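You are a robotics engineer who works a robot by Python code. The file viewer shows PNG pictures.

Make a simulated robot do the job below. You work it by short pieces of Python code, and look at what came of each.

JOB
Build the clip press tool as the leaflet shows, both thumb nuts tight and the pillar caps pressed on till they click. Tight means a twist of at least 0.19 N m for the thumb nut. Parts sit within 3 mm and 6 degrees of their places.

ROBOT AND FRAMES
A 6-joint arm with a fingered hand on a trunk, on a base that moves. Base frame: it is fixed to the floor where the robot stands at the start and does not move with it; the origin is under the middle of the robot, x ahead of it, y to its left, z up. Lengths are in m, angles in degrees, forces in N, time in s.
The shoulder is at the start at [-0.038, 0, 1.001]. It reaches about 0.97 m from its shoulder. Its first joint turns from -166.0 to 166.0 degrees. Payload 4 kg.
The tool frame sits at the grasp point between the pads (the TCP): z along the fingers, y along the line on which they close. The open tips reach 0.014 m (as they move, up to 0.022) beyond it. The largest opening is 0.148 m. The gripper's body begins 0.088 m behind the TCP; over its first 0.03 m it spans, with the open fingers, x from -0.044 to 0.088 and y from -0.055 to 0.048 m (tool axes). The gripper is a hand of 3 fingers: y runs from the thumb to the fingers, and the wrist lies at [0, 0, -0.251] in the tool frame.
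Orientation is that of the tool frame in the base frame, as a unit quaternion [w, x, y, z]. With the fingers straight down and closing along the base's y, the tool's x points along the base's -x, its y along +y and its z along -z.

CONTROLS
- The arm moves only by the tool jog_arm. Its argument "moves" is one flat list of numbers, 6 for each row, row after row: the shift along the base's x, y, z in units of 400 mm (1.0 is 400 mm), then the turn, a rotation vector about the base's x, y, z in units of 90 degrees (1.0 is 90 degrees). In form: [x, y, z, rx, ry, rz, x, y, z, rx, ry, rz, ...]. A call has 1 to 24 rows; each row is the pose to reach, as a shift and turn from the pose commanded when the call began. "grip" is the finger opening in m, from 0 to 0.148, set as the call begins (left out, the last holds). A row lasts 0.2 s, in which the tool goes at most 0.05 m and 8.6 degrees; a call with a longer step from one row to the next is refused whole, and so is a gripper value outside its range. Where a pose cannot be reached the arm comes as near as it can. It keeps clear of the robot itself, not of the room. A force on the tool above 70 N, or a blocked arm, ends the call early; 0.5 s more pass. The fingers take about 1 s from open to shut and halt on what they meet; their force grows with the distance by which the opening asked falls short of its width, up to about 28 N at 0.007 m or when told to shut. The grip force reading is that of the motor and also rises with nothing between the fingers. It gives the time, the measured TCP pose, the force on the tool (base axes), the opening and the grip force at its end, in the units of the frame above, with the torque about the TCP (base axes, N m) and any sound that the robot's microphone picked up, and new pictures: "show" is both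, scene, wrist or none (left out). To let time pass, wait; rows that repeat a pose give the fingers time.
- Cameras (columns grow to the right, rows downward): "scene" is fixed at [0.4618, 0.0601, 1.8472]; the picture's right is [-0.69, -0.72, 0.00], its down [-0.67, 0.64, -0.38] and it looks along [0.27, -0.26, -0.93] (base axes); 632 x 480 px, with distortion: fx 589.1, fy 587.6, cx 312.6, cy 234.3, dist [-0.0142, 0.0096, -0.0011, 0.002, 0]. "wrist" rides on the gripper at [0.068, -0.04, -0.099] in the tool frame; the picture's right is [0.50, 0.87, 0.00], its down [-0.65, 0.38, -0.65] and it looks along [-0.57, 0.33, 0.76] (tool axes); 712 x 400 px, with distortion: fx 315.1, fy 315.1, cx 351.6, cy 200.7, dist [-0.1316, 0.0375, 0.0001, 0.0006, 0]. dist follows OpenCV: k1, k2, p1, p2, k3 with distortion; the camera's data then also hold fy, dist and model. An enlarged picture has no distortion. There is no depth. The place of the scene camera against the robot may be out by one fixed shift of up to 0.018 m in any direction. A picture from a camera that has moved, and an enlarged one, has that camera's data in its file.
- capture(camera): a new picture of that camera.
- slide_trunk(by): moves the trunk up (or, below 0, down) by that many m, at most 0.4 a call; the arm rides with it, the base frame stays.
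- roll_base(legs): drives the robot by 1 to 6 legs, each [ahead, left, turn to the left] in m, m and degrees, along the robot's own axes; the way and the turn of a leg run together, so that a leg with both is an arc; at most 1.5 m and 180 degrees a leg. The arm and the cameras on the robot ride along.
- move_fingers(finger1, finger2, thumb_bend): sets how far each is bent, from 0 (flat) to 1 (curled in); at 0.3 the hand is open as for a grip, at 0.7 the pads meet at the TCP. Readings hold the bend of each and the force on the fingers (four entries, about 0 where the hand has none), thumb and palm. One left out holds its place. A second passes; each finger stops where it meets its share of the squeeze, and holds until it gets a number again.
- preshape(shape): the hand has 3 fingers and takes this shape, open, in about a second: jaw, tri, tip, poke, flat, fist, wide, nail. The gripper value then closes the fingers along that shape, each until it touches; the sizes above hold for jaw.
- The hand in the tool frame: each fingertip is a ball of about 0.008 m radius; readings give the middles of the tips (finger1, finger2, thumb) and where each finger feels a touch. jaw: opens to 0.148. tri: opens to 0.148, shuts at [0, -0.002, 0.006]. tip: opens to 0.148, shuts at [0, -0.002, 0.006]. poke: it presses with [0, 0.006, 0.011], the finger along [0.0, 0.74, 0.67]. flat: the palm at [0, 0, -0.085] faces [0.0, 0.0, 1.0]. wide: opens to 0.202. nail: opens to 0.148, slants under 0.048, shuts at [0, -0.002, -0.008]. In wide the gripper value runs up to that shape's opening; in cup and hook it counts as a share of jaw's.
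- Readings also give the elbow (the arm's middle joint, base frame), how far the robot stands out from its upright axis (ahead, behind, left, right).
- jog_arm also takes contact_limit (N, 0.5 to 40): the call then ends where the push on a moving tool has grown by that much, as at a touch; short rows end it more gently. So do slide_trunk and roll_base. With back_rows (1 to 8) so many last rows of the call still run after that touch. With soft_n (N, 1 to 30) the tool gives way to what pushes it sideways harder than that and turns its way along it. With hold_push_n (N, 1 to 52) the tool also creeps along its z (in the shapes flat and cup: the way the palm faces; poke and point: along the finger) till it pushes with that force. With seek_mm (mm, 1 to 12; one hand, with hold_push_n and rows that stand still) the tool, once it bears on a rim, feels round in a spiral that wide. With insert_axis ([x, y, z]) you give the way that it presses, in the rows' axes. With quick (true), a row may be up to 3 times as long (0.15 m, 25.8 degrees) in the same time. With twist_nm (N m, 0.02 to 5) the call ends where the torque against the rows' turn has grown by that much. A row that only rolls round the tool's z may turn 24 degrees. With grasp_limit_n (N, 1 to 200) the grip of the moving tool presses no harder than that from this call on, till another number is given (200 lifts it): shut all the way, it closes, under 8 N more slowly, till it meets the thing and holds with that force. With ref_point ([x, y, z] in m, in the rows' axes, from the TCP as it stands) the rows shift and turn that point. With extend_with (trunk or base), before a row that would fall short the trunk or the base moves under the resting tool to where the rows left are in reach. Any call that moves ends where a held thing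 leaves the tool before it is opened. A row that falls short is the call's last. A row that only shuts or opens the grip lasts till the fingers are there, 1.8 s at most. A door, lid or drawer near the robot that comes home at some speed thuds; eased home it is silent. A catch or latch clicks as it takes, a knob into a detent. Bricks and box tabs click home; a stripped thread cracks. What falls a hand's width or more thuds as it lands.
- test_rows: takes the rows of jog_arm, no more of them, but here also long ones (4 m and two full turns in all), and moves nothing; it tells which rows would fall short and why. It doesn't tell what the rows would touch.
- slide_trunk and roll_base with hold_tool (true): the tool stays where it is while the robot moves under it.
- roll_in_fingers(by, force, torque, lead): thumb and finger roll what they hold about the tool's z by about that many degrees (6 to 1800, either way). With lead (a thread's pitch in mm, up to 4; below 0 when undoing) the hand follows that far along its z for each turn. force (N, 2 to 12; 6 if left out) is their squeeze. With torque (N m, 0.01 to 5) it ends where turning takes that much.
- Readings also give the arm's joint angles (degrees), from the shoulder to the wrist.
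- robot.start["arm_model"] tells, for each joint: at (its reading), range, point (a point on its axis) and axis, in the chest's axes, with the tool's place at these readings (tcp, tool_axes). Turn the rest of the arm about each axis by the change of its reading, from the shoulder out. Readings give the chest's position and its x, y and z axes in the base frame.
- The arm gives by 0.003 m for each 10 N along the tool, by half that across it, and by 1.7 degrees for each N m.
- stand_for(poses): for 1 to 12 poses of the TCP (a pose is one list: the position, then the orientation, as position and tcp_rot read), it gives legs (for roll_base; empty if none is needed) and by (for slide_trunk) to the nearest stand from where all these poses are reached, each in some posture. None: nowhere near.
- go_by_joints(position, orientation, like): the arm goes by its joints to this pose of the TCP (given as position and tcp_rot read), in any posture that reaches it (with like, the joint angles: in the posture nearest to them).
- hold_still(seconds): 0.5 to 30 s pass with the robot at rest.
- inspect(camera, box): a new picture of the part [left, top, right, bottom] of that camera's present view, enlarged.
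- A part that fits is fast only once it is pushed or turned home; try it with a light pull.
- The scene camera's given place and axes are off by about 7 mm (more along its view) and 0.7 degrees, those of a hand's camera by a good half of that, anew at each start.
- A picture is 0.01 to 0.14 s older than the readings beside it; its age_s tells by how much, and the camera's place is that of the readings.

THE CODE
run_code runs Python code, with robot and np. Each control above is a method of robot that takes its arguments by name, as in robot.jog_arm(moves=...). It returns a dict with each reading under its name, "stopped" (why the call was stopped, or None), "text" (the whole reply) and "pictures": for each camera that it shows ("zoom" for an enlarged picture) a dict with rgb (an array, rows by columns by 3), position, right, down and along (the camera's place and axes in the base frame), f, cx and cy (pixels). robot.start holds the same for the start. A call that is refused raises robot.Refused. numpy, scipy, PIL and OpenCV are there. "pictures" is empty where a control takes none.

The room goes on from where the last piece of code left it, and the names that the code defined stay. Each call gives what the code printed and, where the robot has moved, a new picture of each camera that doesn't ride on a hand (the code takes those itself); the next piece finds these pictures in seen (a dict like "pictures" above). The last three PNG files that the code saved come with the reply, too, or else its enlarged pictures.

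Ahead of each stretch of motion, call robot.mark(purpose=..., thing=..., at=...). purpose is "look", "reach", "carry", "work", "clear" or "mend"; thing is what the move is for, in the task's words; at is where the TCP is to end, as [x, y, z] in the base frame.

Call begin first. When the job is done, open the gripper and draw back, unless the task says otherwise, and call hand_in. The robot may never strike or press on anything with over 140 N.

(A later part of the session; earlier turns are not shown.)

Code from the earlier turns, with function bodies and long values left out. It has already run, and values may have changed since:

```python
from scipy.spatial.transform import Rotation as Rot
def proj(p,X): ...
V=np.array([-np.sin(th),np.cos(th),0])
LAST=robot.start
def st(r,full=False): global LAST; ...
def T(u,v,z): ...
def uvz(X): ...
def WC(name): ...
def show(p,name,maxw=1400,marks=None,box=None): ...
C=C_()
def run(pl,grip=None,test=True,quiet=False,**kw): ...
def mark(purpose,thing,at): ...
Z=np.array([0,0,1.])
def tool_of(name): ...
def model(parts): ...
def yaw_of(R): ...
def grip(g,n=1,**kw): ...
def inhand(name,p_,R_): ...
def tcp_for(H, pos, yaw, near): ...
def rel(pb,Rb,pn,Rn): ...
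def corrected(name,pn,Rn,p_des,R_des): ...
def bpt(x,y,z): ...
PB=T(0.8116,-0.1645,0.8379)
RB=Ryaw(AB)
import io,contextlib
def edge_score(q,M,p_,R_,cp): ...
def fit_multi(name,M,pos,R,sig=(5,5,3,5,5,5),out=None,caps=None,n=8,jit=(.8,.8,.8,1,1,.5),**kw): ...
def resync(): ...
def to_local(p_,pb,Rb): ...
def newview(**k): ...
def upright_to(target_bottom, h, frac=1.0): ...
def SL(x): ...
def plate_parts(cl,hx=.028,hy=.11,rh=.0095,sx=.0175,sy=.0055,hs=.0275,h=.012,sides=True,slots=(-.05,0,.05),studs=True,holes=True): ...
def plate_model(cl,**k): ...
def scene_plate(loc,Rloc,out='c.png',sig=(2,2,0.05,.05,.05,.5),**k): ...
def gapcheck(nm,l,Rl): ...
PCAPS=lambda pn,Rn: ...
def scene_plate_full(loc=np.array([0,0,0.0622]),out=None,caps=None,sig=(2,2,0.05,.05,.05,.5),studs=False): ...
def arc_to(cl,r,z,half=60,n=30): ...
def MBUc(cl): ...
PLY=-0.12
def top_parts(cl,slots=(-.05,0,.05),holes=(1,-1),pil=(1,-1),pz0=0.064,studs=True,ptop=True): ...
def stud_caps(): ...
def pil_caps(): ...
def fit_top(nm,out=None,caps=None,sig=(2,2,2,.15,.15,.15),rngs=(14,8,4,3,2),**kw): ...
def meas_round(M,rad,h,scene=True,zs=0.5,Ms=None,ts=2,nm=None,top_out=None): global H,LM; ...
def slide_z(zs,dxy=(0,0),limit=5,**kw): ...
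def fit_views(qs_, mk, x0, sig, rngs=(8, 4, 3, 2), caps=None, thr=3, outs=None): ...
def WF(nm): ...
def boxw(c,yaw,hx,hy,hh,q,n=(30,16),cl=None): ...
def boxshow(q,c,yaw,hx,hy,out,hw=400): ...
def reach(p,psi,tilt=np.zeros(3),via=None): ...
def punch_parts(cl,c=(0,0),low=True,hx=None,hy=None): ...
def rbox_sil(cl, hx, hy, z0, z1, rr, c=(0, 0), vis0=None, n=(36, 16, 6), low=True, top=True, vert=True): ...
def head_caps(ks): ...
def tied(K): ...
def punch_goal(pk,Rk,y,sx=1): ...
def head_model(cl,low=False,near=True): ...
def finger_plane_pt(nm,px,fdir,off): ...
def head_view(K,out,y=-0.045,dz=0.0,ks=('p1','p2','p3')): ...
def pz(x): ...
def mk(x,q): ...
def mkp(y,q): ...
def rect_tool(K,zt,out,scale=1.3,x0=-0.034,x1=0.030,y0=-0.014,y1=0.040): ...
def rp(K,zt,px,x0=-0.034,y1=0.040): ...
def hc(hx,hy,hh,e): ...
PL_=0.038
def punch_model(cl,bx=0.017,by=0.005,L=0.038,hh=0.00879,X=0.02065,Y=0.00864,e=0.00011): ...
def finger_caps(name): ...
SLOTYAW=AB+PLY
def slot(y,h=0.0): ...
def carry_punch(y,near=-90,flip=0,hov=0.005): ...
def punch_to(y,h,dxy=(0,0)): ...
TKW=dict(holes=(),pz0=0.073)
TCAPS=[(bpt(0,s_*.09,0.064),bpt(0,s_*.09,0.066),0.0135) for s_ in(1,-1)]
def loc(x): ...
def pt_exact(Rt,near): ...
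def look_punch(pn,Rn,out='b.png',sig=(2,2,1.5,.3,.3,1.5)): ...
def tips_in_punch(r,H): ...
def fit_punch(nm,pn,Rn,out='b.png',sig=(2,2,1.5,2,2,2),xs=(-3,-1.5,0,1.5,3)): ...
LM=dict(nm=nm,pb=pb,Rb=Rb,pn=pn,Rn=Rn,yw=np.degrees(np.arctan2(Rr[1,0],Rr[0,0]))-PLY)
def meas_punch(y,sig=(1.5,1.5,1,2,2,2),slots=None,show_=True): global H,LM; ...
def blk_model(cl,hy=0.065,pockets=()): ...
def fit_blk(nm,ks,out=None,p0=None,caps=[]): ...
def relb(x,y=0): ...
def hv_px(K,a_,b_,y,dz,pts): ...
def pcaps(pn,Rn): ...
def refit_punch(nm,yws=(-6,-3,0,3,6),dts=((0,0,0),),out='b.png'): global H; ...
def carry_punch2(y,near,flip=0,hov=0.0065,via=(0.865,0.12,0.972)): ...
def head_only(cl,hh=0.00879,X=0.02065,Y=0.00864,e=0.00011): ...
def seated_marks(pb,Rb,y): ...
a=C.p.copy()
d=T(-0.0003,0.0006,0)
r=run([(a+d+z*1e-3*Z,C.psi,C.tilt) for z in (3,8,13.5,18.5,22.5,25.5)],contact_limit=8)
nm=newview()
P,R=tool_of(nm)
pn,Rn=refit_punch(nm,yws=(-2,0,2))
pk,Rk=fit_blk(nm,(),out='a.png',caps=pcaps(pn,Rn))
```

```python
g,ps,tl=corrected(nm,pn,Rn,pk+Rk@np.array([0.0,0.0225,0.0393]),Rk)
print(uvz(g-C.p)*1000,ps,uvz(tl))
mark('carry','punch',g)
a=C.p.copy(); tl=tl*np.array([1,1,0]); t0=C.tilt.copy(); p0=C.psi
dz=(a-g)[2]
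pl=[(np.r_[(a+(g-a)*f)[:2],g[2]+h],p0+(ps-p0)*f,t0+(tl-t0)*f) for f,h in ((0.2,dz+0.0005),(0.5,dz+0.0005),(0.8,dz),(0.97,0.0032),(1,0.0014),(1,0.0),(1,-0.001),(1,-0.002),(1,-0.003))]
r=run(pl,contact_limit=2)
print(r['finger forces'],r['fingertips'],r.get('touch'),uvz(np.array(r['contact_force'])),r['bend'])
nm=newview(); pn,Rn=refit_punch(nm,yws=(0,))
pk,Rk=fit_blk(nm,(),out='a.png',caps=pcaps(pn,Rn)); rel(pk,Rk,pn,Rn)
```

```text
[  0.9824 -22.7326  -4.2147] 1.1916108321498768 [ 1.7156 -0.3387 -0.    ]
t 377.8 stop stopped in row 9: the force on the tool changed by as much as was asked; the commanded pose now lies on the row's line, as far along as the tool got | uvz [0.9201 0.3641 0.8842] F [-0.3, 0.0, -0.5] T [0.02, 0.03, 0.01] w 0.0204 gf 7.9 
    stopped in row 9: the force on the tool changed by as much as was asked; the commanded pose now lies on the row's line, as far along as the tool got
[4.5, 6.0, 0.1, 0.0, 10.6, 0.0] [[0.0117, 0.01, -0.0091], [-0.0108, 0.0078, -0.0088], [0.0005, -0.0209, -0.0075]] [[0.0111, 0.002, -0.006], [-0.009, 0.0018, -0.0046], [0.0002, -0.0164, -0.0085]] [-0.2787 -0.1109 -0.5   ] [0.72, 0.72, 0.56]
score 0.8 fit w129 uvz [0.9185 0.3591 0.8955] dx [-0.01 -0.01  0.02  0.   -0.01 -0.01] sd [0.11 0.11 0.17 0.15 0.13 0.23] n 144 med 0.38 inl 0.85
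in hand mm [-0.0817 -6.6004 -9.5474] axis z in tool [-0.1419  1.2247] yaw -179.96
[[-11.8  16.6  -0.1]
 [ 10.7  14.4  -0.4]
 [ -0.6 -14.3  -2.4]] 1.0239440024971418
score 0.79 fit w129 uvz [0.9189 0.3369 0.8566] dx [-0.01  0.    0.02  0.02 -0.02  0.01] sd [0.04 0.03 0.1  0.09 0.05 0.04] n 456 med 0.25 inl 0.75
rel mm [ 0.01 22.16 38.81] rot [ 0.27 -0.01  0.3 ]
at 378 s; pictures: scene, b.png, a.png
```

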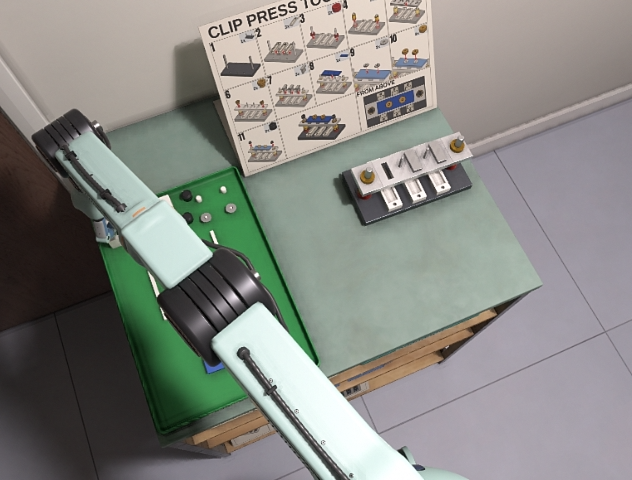

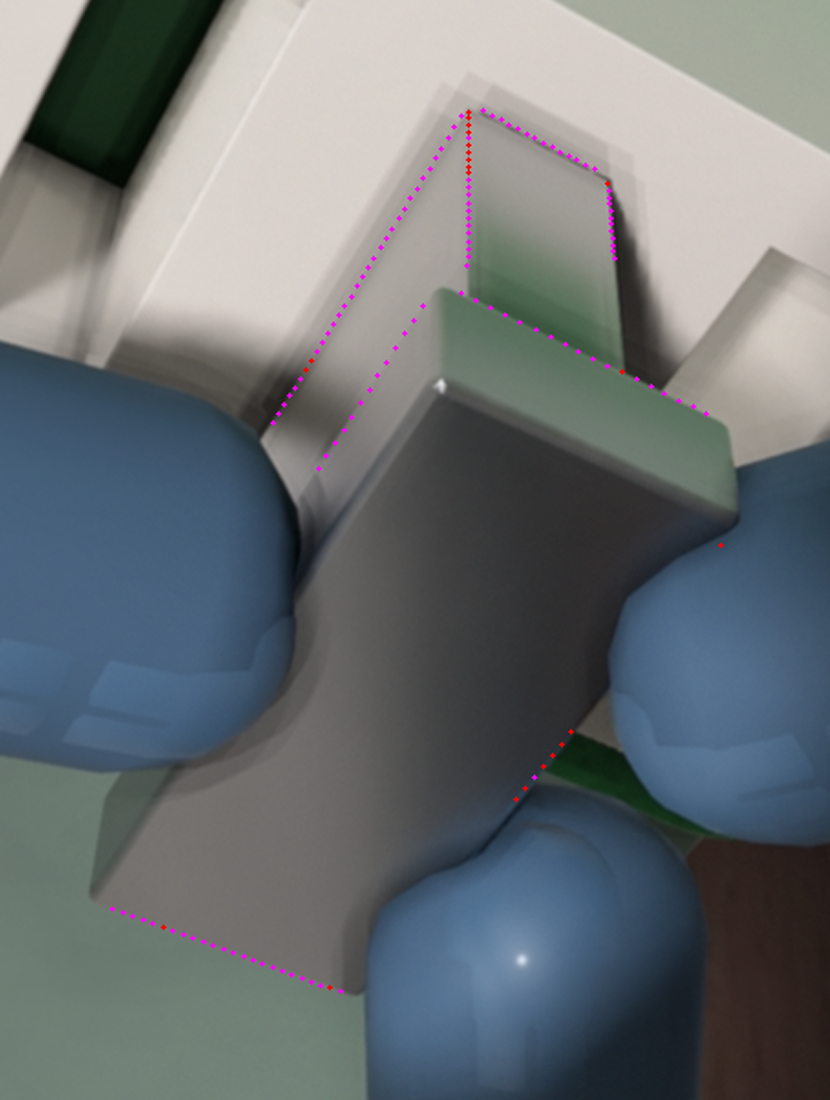

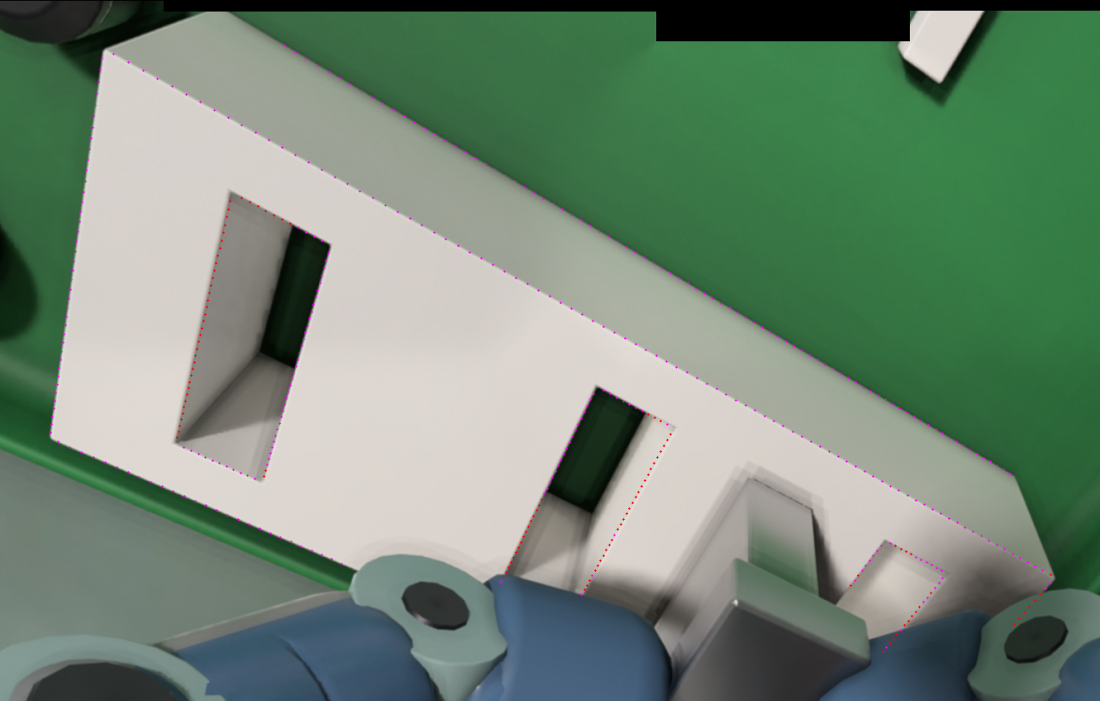

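```python
resync()
mark('clear','punch',C.p)
r=grip(0.044,grasp_limit_n=20)
nm,pn,Rn,H=look_punch(pn,Rk,sig=(2,2,1.5,.5,.5,1.5),out=None); rel(pk,Rk,pn,Rn)
P,R=tool_of(nm); g=C.p+(pn+Rn@np.array([0,-0.0160,0.0010])-P); ps=yaw_of(Rn); print(uvz(g),ps,uvz(C.p))
mark('reach','punch',g)
a=C.p.copy(); t0=C.tilt.copy(); p0=C.psi
pl=[(np.r_[(a+(g-a)*f)[:2],a[2]+(g[2]-a[2])*h],p0+(ps-p0)*f,t0*(1-f)) for f,h in ((0,.45),(0.05,.9),(0.3,1),(0.7,1),(0.95,1),(1,1))]
r=run(pl,grip=0.148); print(r['fingertips'])
nm,pn,Rn,H=look_punch(pn,Rn,sig=(3,3,2,.3,.3,1.5)); print(tips_in_punch(LAST,H))
```

```text
t 378.8 stop None | uvz [0.9201 0.3641 0.8841] F [1.4, 0.5, 0.3] T [-0.01, 0.01, 0.0] w 0.0471 gf 0.0 
    tips [[0.0249, 0.0141, -0.0088], [-0.0254, 0.0154, -0.0082], [-0.0001, -0.0315, -0.0083]] ff [0.0, 0.1, 0.0, 0.1, 0.1] touch None
score 0.78 fit w130 uvz [0.9179 0.3587 0.8965] dx [-0.06 -0.06  0.12  0.05 -0.03 -0.01] sd [0.12 0.1  0.21 0.11 0.12 0.1 ] n 222 med 0.29 inl 0.82
in hand mm [  0.5492  -6.9202 -10.7385] axis z in tool [0.0553 1.0005] yaw 179.74
rel mm [-0.63 21.81 39.88] rot [ 0.48 -0.21  0.59]
[0.92   0.3409 0.8956] 1.3175662431147344 [0.9201 0.3641 0.8842]
t 380.4 stop None | uvz [0.9182 0.3403 0.8961] F [-0.1, 0.4, -0.4] T [-0.03, -0.06, 0.01] w 0.1471 gf 0.0 
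    read-cmd mm [-1.7281 -0.5519  0.4904] psi 1.31 1.32 tilt [0.0666 0.2475] j [-17.9, 68.2, 0.0, 35.6, -1.5, 71.0, -72.9] chest z 1.1573
[[0.0708, 0.0404, 0.0056], [-0.0701, 0.0412, 0.0058], [-0.0003, -0.0818, 0.0059]]
score 0.77 fit w131 uvz [0.9192 0.3573 0.894 ] dx [ 0.05  0.08 -0.1  -0.06 -0.01  0.02] sd [0.11 0.12 0.19 0.11 0.15 0.16] n 222 med 0.4 inl 0.81
in hand mm [-1.433  17.0656  1.5188] axis z in tool [ 0.6628 -0.0084] yaw -179.61
[[-72.4  22.8  -3.2]
 [ 68.4  24.6  -5.1]
 [ -0.5 -98.9  -4.4]]
at 380 s; pictures: scene, b.png
```

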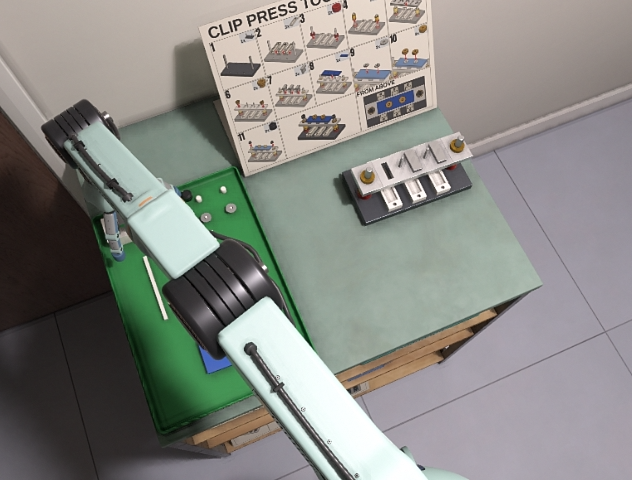

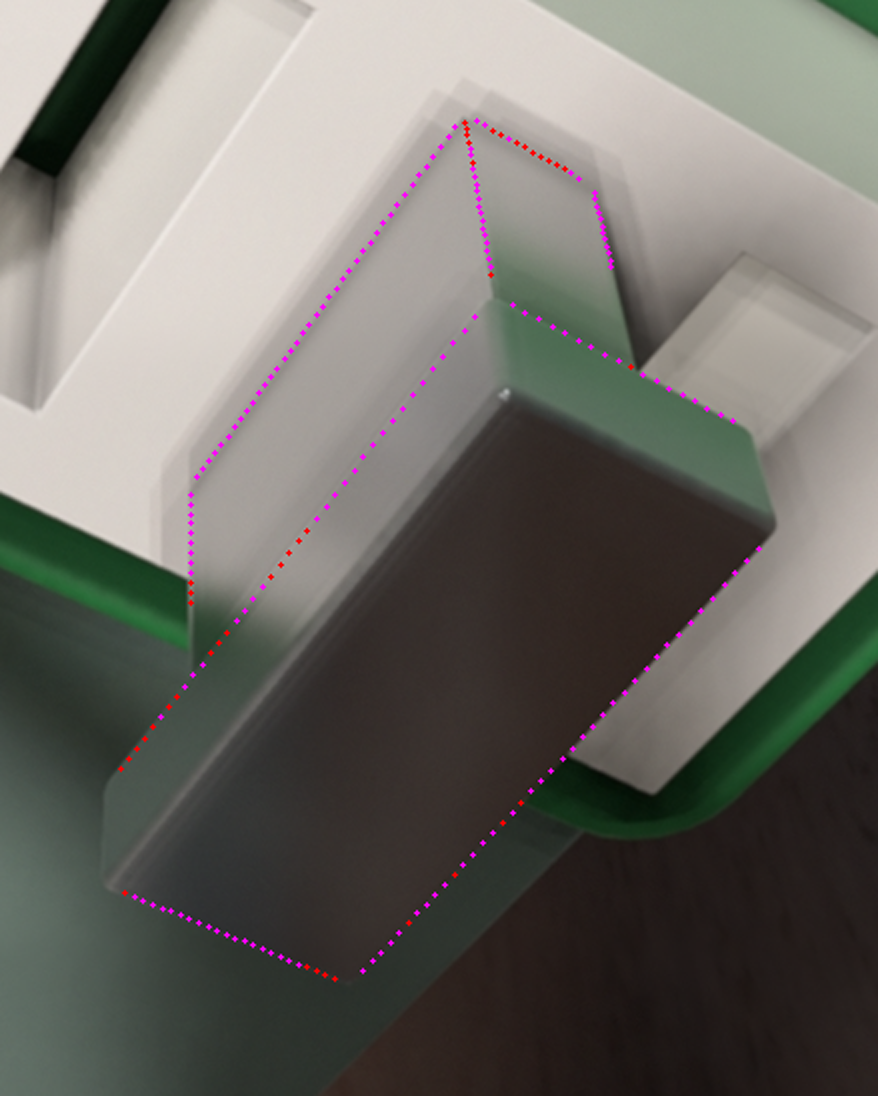

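```python
d=Rn@np.array([0.0012,0.0011,-0.0006]); r=run([(C.p+d,C.psi,C.tilt)])
r=st(robot.move_fingers(finger1=0.54,finger2=0.54)); print(r['fingertips'],r['bend'],r['finger forces'])
nm,pn,Rn,H=look_punch(pn,Rn,sig=(3,3,2,.3,.3,1.5)); print(tips_in_punch(LAST,H))
```

```text
t 380.9 stop None | uvz [0.9193 0.342  0.8967] F [-0.4, 0.5, 0.0] T [0.02, -0.04, 0.0] w 0.147 gf 0.1 
    read-cmd mm [-1.8691  0.0302  1.6768] psi 1.31 1.32 tilt [0.0895 0.1352] j [-17.9, 68.8, 0.0, 34.4, -1.5, 71.6, -72.9] chest z 1.1573
t 382.2 stop None | uvz [0.919  0.3418 0.8964] F [0.9, -0.8, -0.9] T [0.01, 0.01, 0.02] w 0.0991 gf 0.1 
[[0.0417, 0.0237, 0.0103], [-0.0421, 0.0251, 0.0101], [-0.0003, -0.0818, 0.0059]] [0.47, 0.47, 0.32] [0.0, 0.0, 0.0, 0.0, 0.0, 0.1]
score 0.76 fit w132 uvz [0.9192 0.3584 0.8952] dx [-0.01 -0.    0.01  0.01 -0.04 -0.02] sd [0.11 0.11 0.18 0.11 0.15 0.15] n 222 med 0.34 inl 0.82
in hand mm [ 0.0291 16.4094  1.3826] axis z in tool [ 0.7034 -0.0517] yaw -179.59
[[-41.8   7.   -8.4]
 [ 42.    9.   -9.2]
 [  1.  -98.2  -4.4]]
at 382 s; pictures: scene, b.png
```

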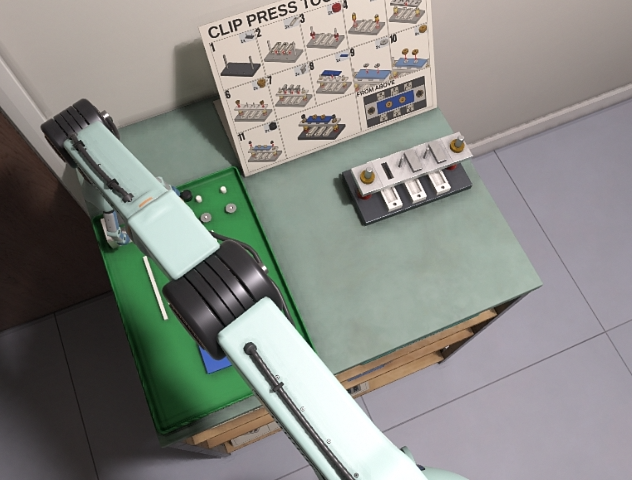

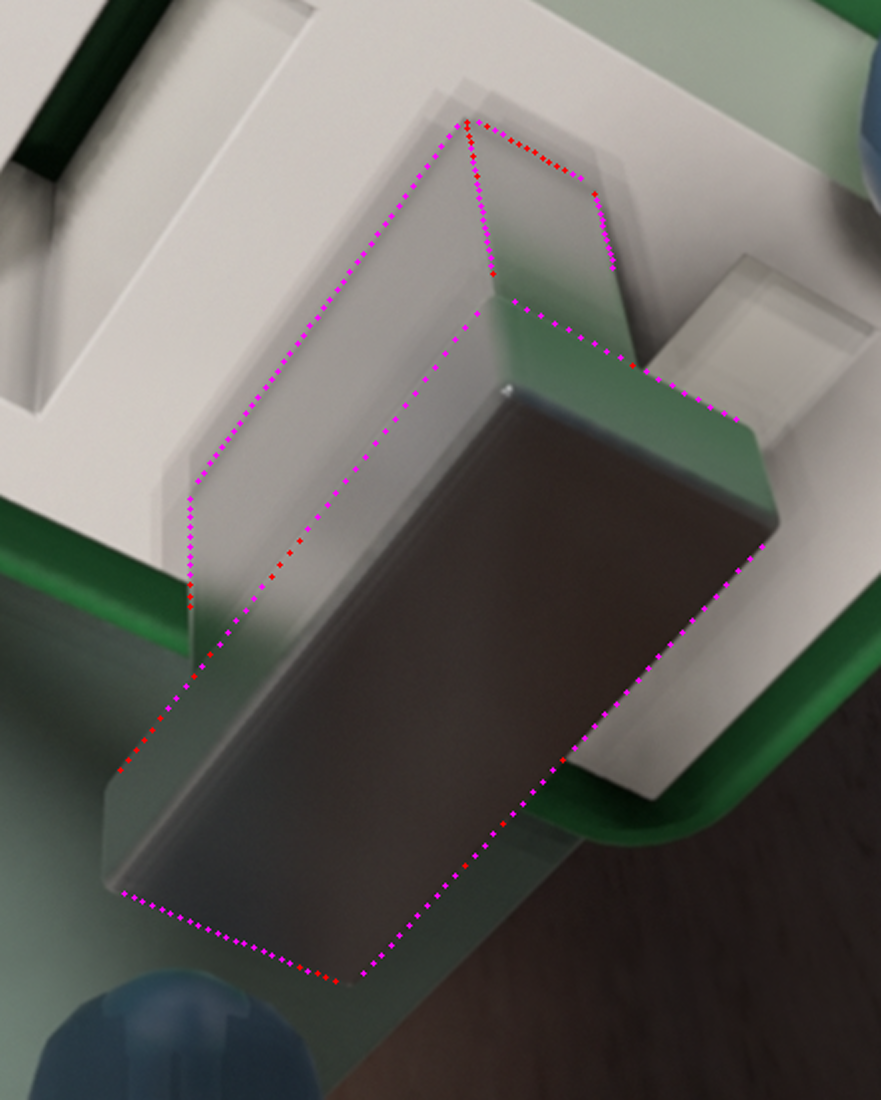

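```python
r=st(robot.hold_still(seconds=0.5)); print(r['fingertips'],r['bend'],r['finger forces'],tips_in_punch(r,H))
tp=tips_in_punch(r,H)
if max(abs(tp[0,0]),abs(tp[1,0]))<36 and tp[:2,2].min()>-7:
    r=st(robot.move_fingers(finger1=0.615,finger2=0.615)); print(r['fingertips'],r['bend'],r['finger forces'],r.get('touch'),uvz(np.array(r['contact_force'])))
    nm=newview(); pn,Rn=refit_punch(nm,yws=(-2,0,2),dts=((0,0,0),(0,-2,0)))
```

```text
t 382.7 stop None | uvz [0.919  0.3418 0.8964] F [0.5, 0.0, 0.0] T [0.0, -0.06, 0.02] w 0.0937 gf 0.0 
[[0.0366, 0.0212, 0.0071], [-0.0356, 0.0215, 0.0077], [-0.0003, -0.0818, 0.0059]] [0.52, 0.52, 0.33] [0.0, 0.1, 0.1, 0.1, 0.0, 0.0] [[-36.7   4.5  -5.3]
 [ 35.5   5.3  -6.8]
 [  1.  -98.2  -4.4]]
at 383 s; pictures: scene
```

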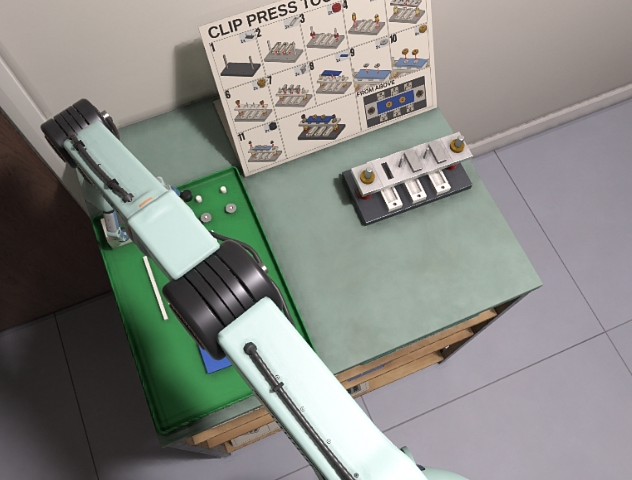

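```python
r=st(robot.move_fingers(finger1=0.620,finger2=0.620)); print(r['fingertips'],r['bend'],r['finger forces'],r.get('touch'),uvz(np.array(r['contact_force'])))
nm=newview(); pn,Rn=refit_punch(nm,yws=(-2,0,2),dts=((0,0,0),(0,-2,0)))
```

```text
t 383.7 stop None | uvz [0.9202 0.3409 0.8982] F [0.4, 0.2, 1.9] T [0.02, 0.02, -0.03] w 0.0837 gf 6.6 
[[0.0274, 0.0124, 0.0086], [-0.0272, 0.0133, 0.0083], [-0.0003, -0.0818, 0.0059]] [0.58, 0.58, 0.33] [6.1, 6.1, 0.0, 0.0, 0.0, 0.0] [[0.0218, 0.0128, 0.0078], [-0.0215, 0.0127, 0.0082], None] [0.2977 0.3337 1.9   ]
score 0.6 fit w133 uvz [0.9154 0.3567 0.8983] dx [-0.52 -0.24  0.52  0.06 -0.22 -0.06] sd [0.56 0.24 0.49 0.12 0.59 0.25] n 165 med 0.33 inl 0.68
in hand mm [ 4.4315 14.5503 -1.4457] axis z in tool [5.7253 0.0111] yaw -177.72
[[-23.8  -3.1  -7.7]
 [ 30.5  -0.  -12.9]
 [  7.8 -96.1  -7.8]] -0.914717853396666
at 384 s; pictures: scene, b.png
```

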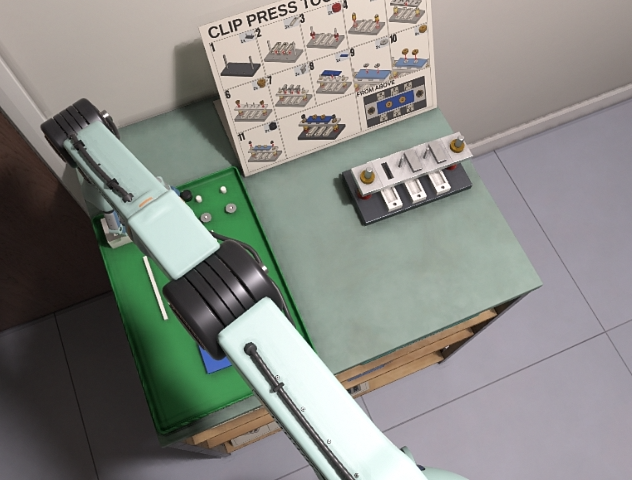

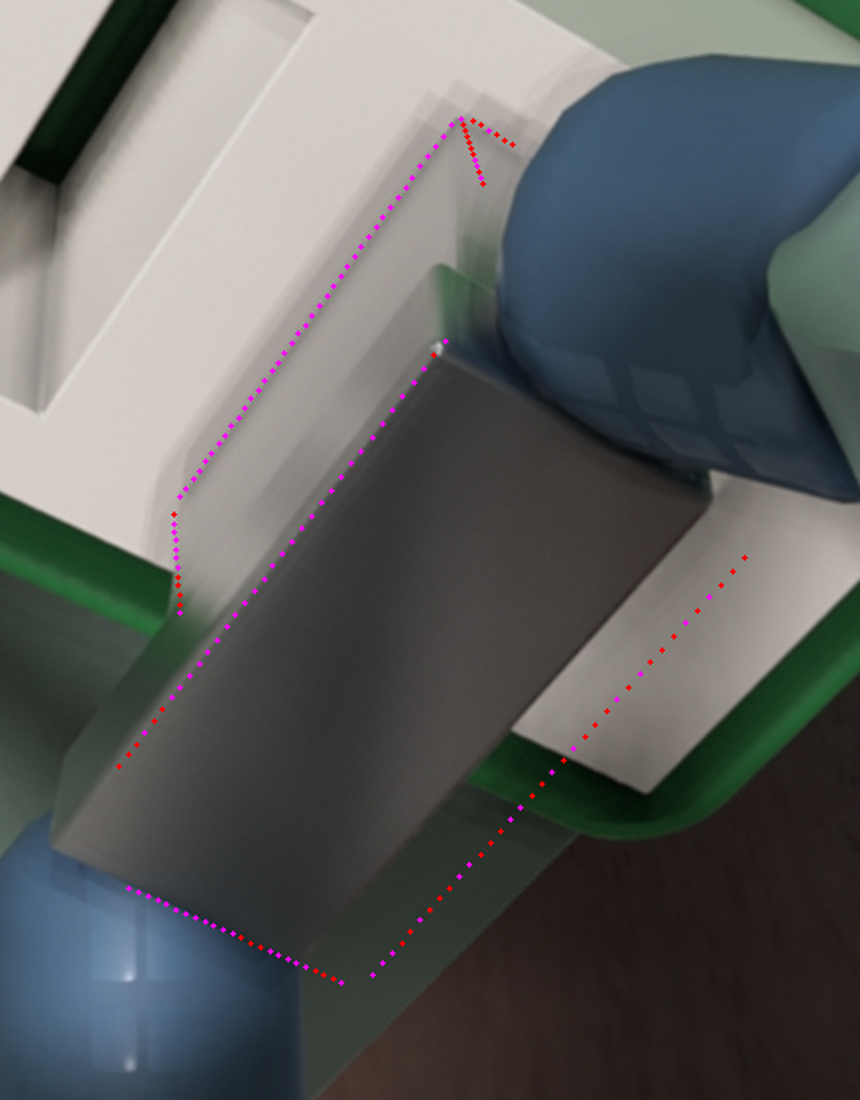

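```python
P,R=tool_of(nm); q=WF(nm); cp=finger_caps(nm); best=None
for ro in (4,6,8,10):
    Rg=Rk@Rot.from_euler('x',ro,degrees=True).as_matrix(); pg=P+R@np.array([0,0.0164-0.0393*np.sin(np.radians(ro))*1.0,0.0022])
    with contextlib.redirect_stdout(io.StringIO()):
        p_,R_=fit_punch(nm,pg,Rg,out=None,sig=(2,2,1.5,3,1.5,2),xs=(-1,1))
    sc=edge_score(q,punch_model(R_.T@(q['position']-p_)),p_,R_,cp); print(ro,sc)
    if best is None or sc>best[0]: best=(sc,p_,R_)
pn,Rn=fit_punch(nm,best[1],best[2],out='b.png',sig=(2,2,1.5,2,1.5,2),xs=(0,)); H=inhand(nm,pn,Rn); print(tips_in_punch(LAST,H),yaw_of(Rn))
pk,Rk=fit_blk(nm,(),caps=pcaps(pn,Rn)); rel(pk,Rk,pn,Rn)
```

```text
4 0.7429325435083098
6 0.7362956746693272
8 0.7378798727041486
10 0.5050669290186472
score 0.74 fit w133 uvz [0.9196 0.3541 0.8955] dx [ 0.01 -0.01  0.02  0.01  0.03  0.01] sd [0.34 0.19 0.35 0.12 0.55 0.22] n 167 med 0.31 inl 0.75
in hand mm [ 0.299  11.7665  1.2643] axis z in tool [ 0.7144 -5.9171] yaw -179.67
[[-27.2  -0.2  -7. ]
 [ 27.4   0.9  -7.5]
 [  1.1 -93.5   5. ]] 1.0636736918607792
score 0.86 fit w133 uvz [0.9203 0.3362 0.8558] dx [-0.01  0.   -0.01 -0.   -0.04  0.  ] sd [0.03 0.02 0.07 0.07 0.06 0.04] n 462 med 0.19 inl 0.85
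rel mm [-0.33 17.86 39.68] rot [ 6.23 -0.27  0.42]
at 384 s; pictures: b.png
```

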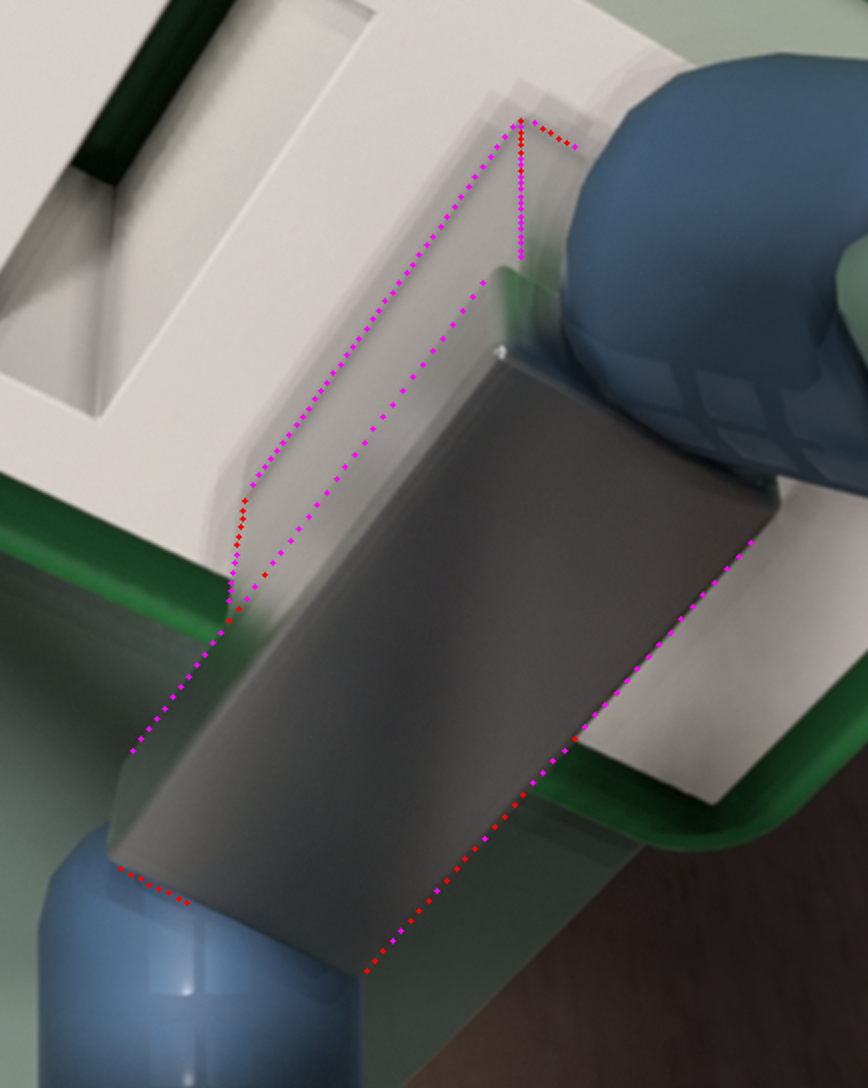

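```python
resync(); a=C.p.copy()
g,ps,tl=tcp_for(H,bpt(*slot(0.05,0.006+PL_)),SLOTYAW,0); print(uvz(g),ps,uvz(tl)); mark('carry','punch',g-0.028*Z)
tl=tl*np.array([1,1,0]); t0=C.tilt.copy()
r=run([(a+T(du,dv,dz),C.psi,t0+(tl-t0)*k) for du,dv,dz,k in ((0,0,0.002,0),(0,0,0.007,0.2),(-0.001,-0.002,0.014,0.55),(-0.003,-0.006,0.020,0.8))])
print(r['fingertips'],r['finger forces'],r.get('touch'),uvz(np.array(r['contact_force'])))
nm=newview(); pn,Rn=refit_punch(nm,yws=(0,)); rel(pk,Rk,pn,Rn)
```

```text
[ 0.8134 -0.1261  0.9466] -1.009101994149887 [-5.9141  0.8219 -0.0372]
t 385.0 stop None | uvz [0.9167 0.3364 0.915 ] F [0.4, 0.7, -1.2] T [0.0, 0.01, 0.01] w 0.0841 gf 5.7 
    read-cmd mm [-0.4805  1.4938 -3.2   ] psi 1.44 1.31 tilt [-4.8619  0.8775] j [-19.2, 69.7, 0.0, 29.6, -6.2, 78.0, -70.7] chest z 1.1573
[[0.0274, 0.0124, 0.0086], [-0.0272, 0.0133, 0.0083], [-0.0003, -0.0818, 0.0059]] [5.8, 5.7, 0.0, 0.0, 0.1, 0.1] [[0.0207, 0.0134, 0.0081], [-0.0209, 0.0136, 0.0082], None] [ 0.1128  0.7983 -1.2   ]
score 0.85 fit w134 uvz [0.9156 0.3457 0.9121] dx [-0.    0.01 -0.02 -0.01 -0.03 -0.01] sd [0.27 0.15 0.34 0.12 0.4  0.13] n 166 med 0.16 inl 0.93
in hand mm [ 0.7085 11.9795  1.7831] axis z in tool [ 1.5944 -5.0912] yaw -179.64
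[[-26.9  -0.3  -6.1]
 [ 27.7   0.8  -7.4]
 [  1.5 -93.8   4.2]] 1.1236197508592902
rel mm [-4.32  9.55 56.25] rot [ 0.2  -0.33  0.46]
at 385 s; pictures: scene, b.png
```

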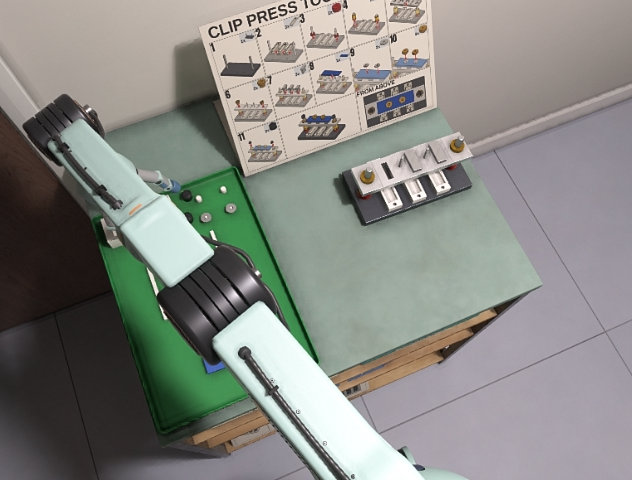

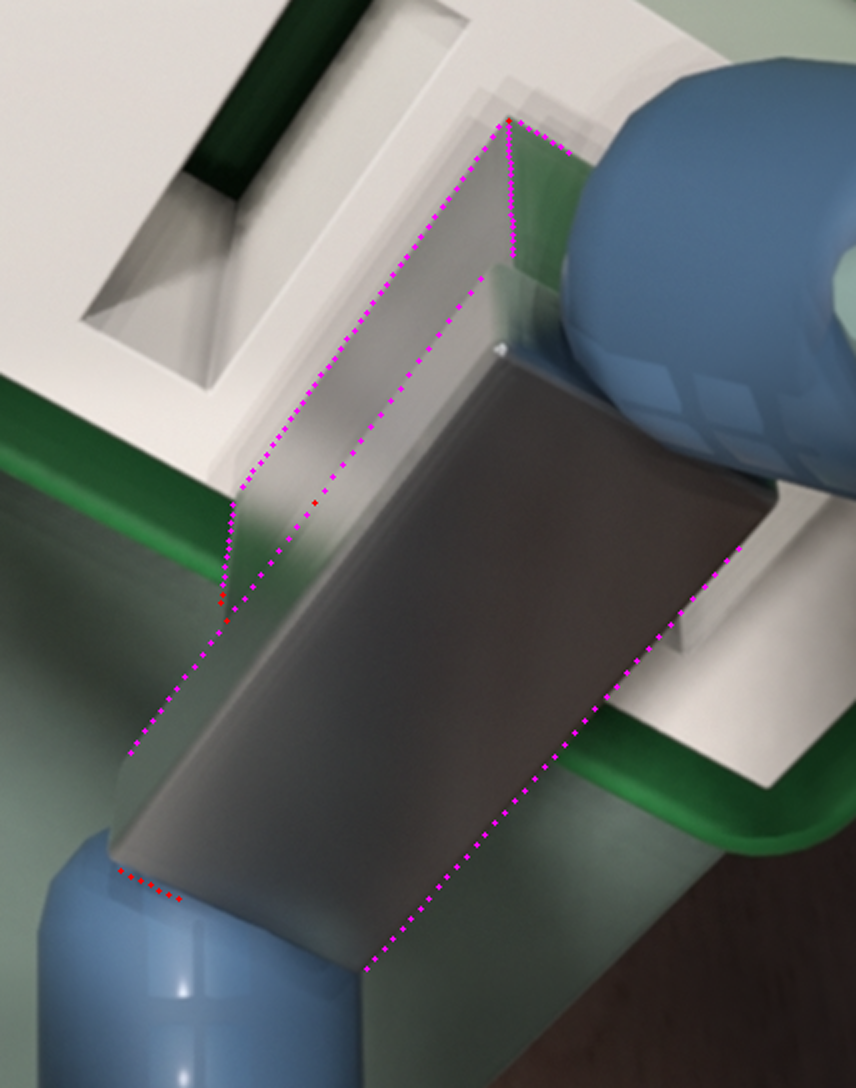

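```python
r=carry_punch2(0.05,0,via=(0.86,0.14,0.972)); print(r['fingertips'],r['finger forces'])
def fit_top_m(nm,out=None,caps=[],n=8,**kw):
    q=WC(nm); M=model(top_parts(RB.T@(q['position']-PB),**{**TKW,**kw}))
    return fit_multi(nm,M,PB,RB,sig=(2,2,2,.12,.12,.12),out=out,jit=(1.2,1.2,.7,0,0,0),caps=caps+stud_caps()+TCAPS,n=n)
def meas_punch2(y,slots):
    global H,LM
    nm=newview(); q=WC(nm); pn,Rn=refit_punch(nm,yws=(0,))
    pb,Rb=fit_top_m(nm,'a.png',caps=pcaps(pn,Rn),slots=slots)
    bot=to_local(pn-PL_*Rn[:,2],pb,Rb)-slot(y)
    Rr=Rb.T@Rn; ax=np.degrees(Rr[:2,2]); yw=(np.degrees(np.arctan2(Rr[1,0],Rr[0,0]))-PLY+90)%180-90
    print('>> blade bottom rel slot mm',(bot*1000).round(2),'axis lean deg',ax.round(2),'yaw',round(yw,2),'ff',LAST['finger forces'][:5])
    LM=dict(nm=nm,pb=pb,Rb=Rb,pn=pn,Rn=Rn,bot=bot,yw=yw)
    c=proj(q,pn-0.03*Rn[:,2])[0]; sl=pb+(slot(y)+np.array([(.0175,.0054,0),(-.0175,.0054,0),(-.0175,-.0054,0),(.0175,-.0054,0)]))@Rb.T
    show(q,'c.png',marks={'s':sl},box=(c[0]-380,c[1]-300,c[0]+380,c[1]+330))
    return bot
bot=meas_punch2(0.05,(0.05,))
```

```text
[[0.912, 0.319, 0.923], [0.903, 0.286, 0.932], [0.893, 0.253, 0.941], [0.884, 0.221, 0.95], [0.874, 0.188, 0.958], [0.865, 0.155, 0.966], [0.856, 0.122, 0.972], [0.847, 0.088, 0.976], [0.839, 0.054, 0.98], [0.83, 0.02, 0.983], [0.823, -0.014, 0.985], [0.818, -0.049, 0.987], [0.816, -0.084, 0.987], [0.814, -0.119, 0.986], [0.814, -0.126, 0.961], [0.814, -0.126, 0.95]]
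t 388.8 stop None | uvz [ 0.8137 -0.1243  0.9454] F [-0.4, 0.8, -0.9] T [-0.01, 0.03, 0.0] w 0.0841 gf 5.3 
    read-cmd mm [-0.1373  1.9785 -2.0201] psi -0.73 -0.98 tilt [-5.0079  1.8702] j [21.5, 45.6, 0.0, 74.1, -4.0, 55.1, -108.1] chest z 1.1573
[[0.0274, 0.0124, 0.0086], [-0.026, 0.0125, 0.0078], [-0.0003, -0.0818, 0.0059]] [5.7, 5.7, 0.0, 0.0, 0.1, 0.1]
score 0.79 fit w135 uvz [ 0.8132 -0.1121  0.9417] dx [ 0.   -0.    0.    0.01  0.02  0.01] sd [0.32 0.15 0.34 0.13 0.63 0.22] n 163 med 0.22 inl 0.8
in hand mm [ 0.8209 11.8058  1.583 ] axis z in tool [ 1.7    -5.5623] yaw -179.52
[[-26.8  -0.2  -6.2]
 [ 26.6   0.2  -7. ]
 [  1.8 -93.6   4.8]] -1.1692864614701994
score 0.72 fit w135 uvz [ 0.8129 -0.164   0.8376] dx [-0.03  0.01  0.02 -0.    0.02  0.01] sd [0.1  0.06 0.08 0.07 0.07 0.04] n 361 med 0.35 inl 0.68
>> blade bottom rel slot mm [-1.52  2.13  3.96] axis lean deg [ 0.18 -0.5 ] yaw -0.01 ff [5.7, 5.7, 0.0, 0.0, 0.1]
at 389 s; pictures: scene, b.png, a.png, c.png
```

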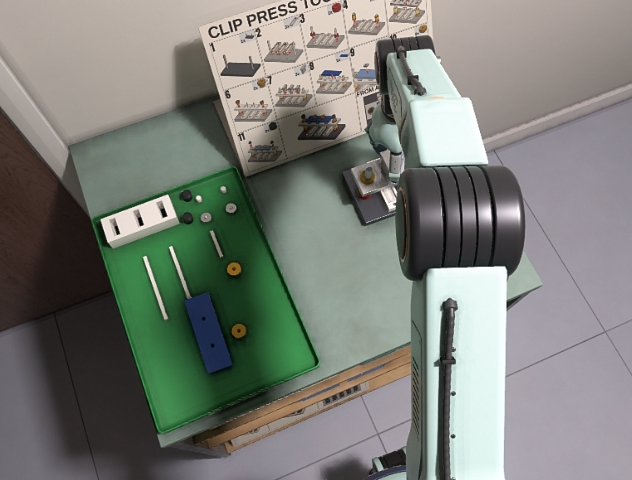

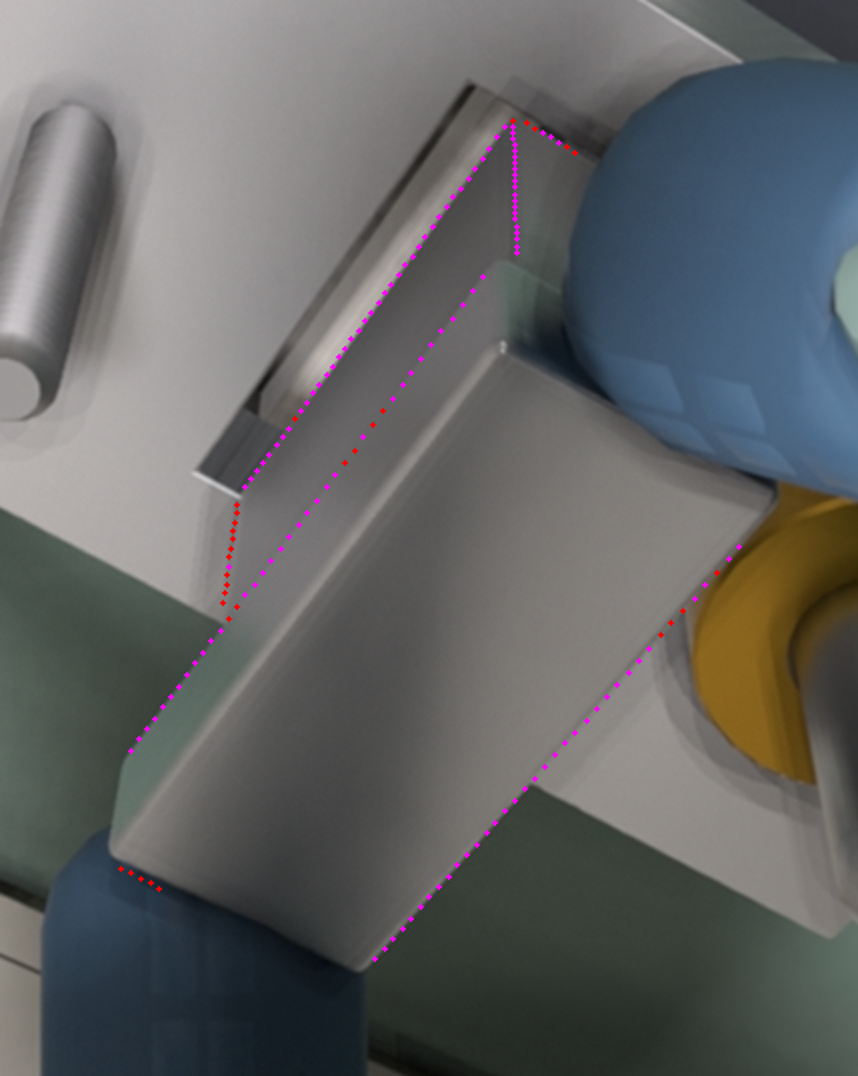

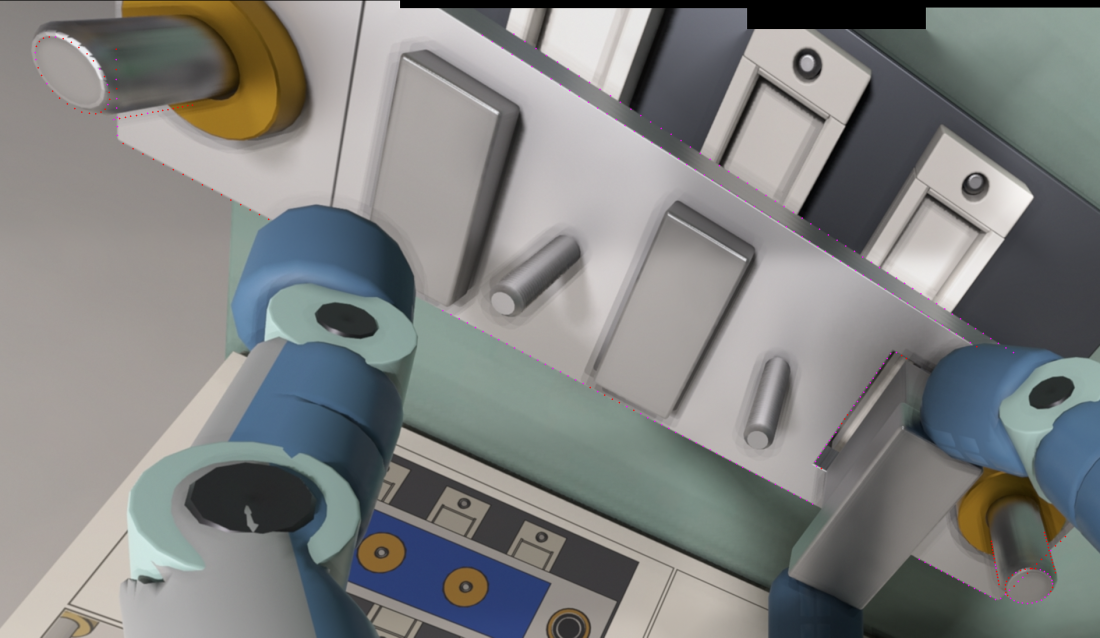

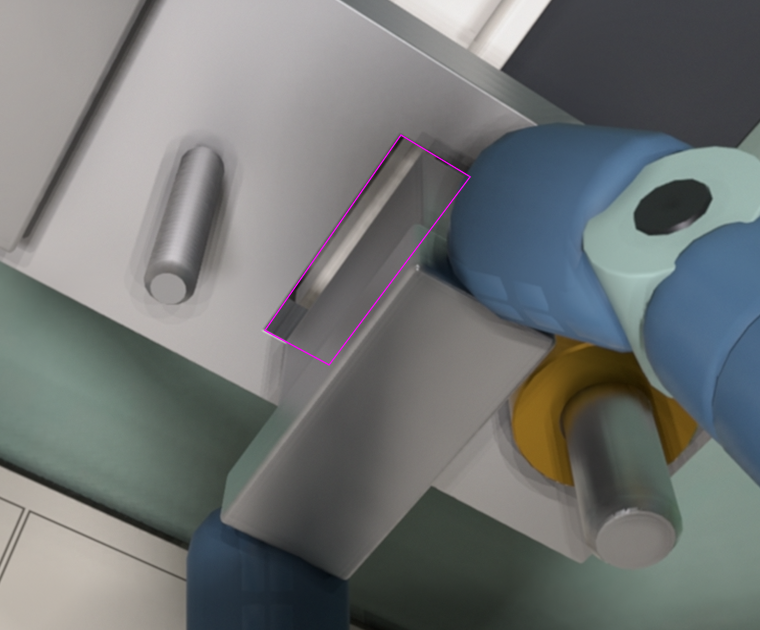

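```python
g,ps,tl=punch_to(0.05,0.0036); tl=tl*np.array([1,1,0]); print(uvz(g-C.p)*1000,ps,uvz(tl))
r=run([(C.p+(g-C.p)*0.75+0.0003*Z,C.psi+(ps-C.psi)*.75,C.tilt+(tl-C.tilt)*.75),(g,ps,tl)],contact_limit=3)
bot=meas_punch2(0.05,(0.05,))
```

```text
[ 1.3604 -1.8003 -0.253 ] -0.912820506732146 [-5.5726  1.5143 -0.    ]
t 389.6 stop None | uvz [ 0.8153 -0.1258  0.9455] F [0.0, -0.7, -0.2] T [-0.03, 0.0, 0.0] w 0.0841 gf 5.9 
    read-cmd mm [ 0.041   2.3463 -1.6671] psi -0.87 -0.91 tilt [-5.6441  1.5277] j [21.4, 45.6, 0.0, 74.2, -4.7, 54.6, -107.5] chest z 1.1573
score 0.73 fit w136 uvz [ 0.8138 -0.1147  0.9414] dx [-0.24  0.   -0.   -0.   -0.4  -0.12] sd [0.32 0.13 0.31 0.13 0.46 0.18] n 163 med 0.27 inl 0.85
in hand mm [ 1.774  11.9484  1.8636] axis z in tool [ 3.6433 -5.4493] yaw -178.62
[[-26.   -0.7  -5.1]
 [ 27.3   0.5  -7.7]
 [  4.1 -93.6   4.8]] -1.9717971162794725
score 0.73 fit w136 uvz [ 0.8127 -0.1645  0.8376] dx [-0.05 -0.07  0.04 -0.01  0.03  0.01] sd [0.09 0.05 0.07 0.07 0.07 0.04] n 358 med 0.3 inl 0.73
>> blade bottom rel slot mm [ 0.59 -0.38  3.72] axis lean deg [-2.09  0.17] yaw -0.68 ff [5.8, 5.8, 0.0, 0.0, 0.0]
at 390 s; pictures: scene, b.png, a.png, c.png
```

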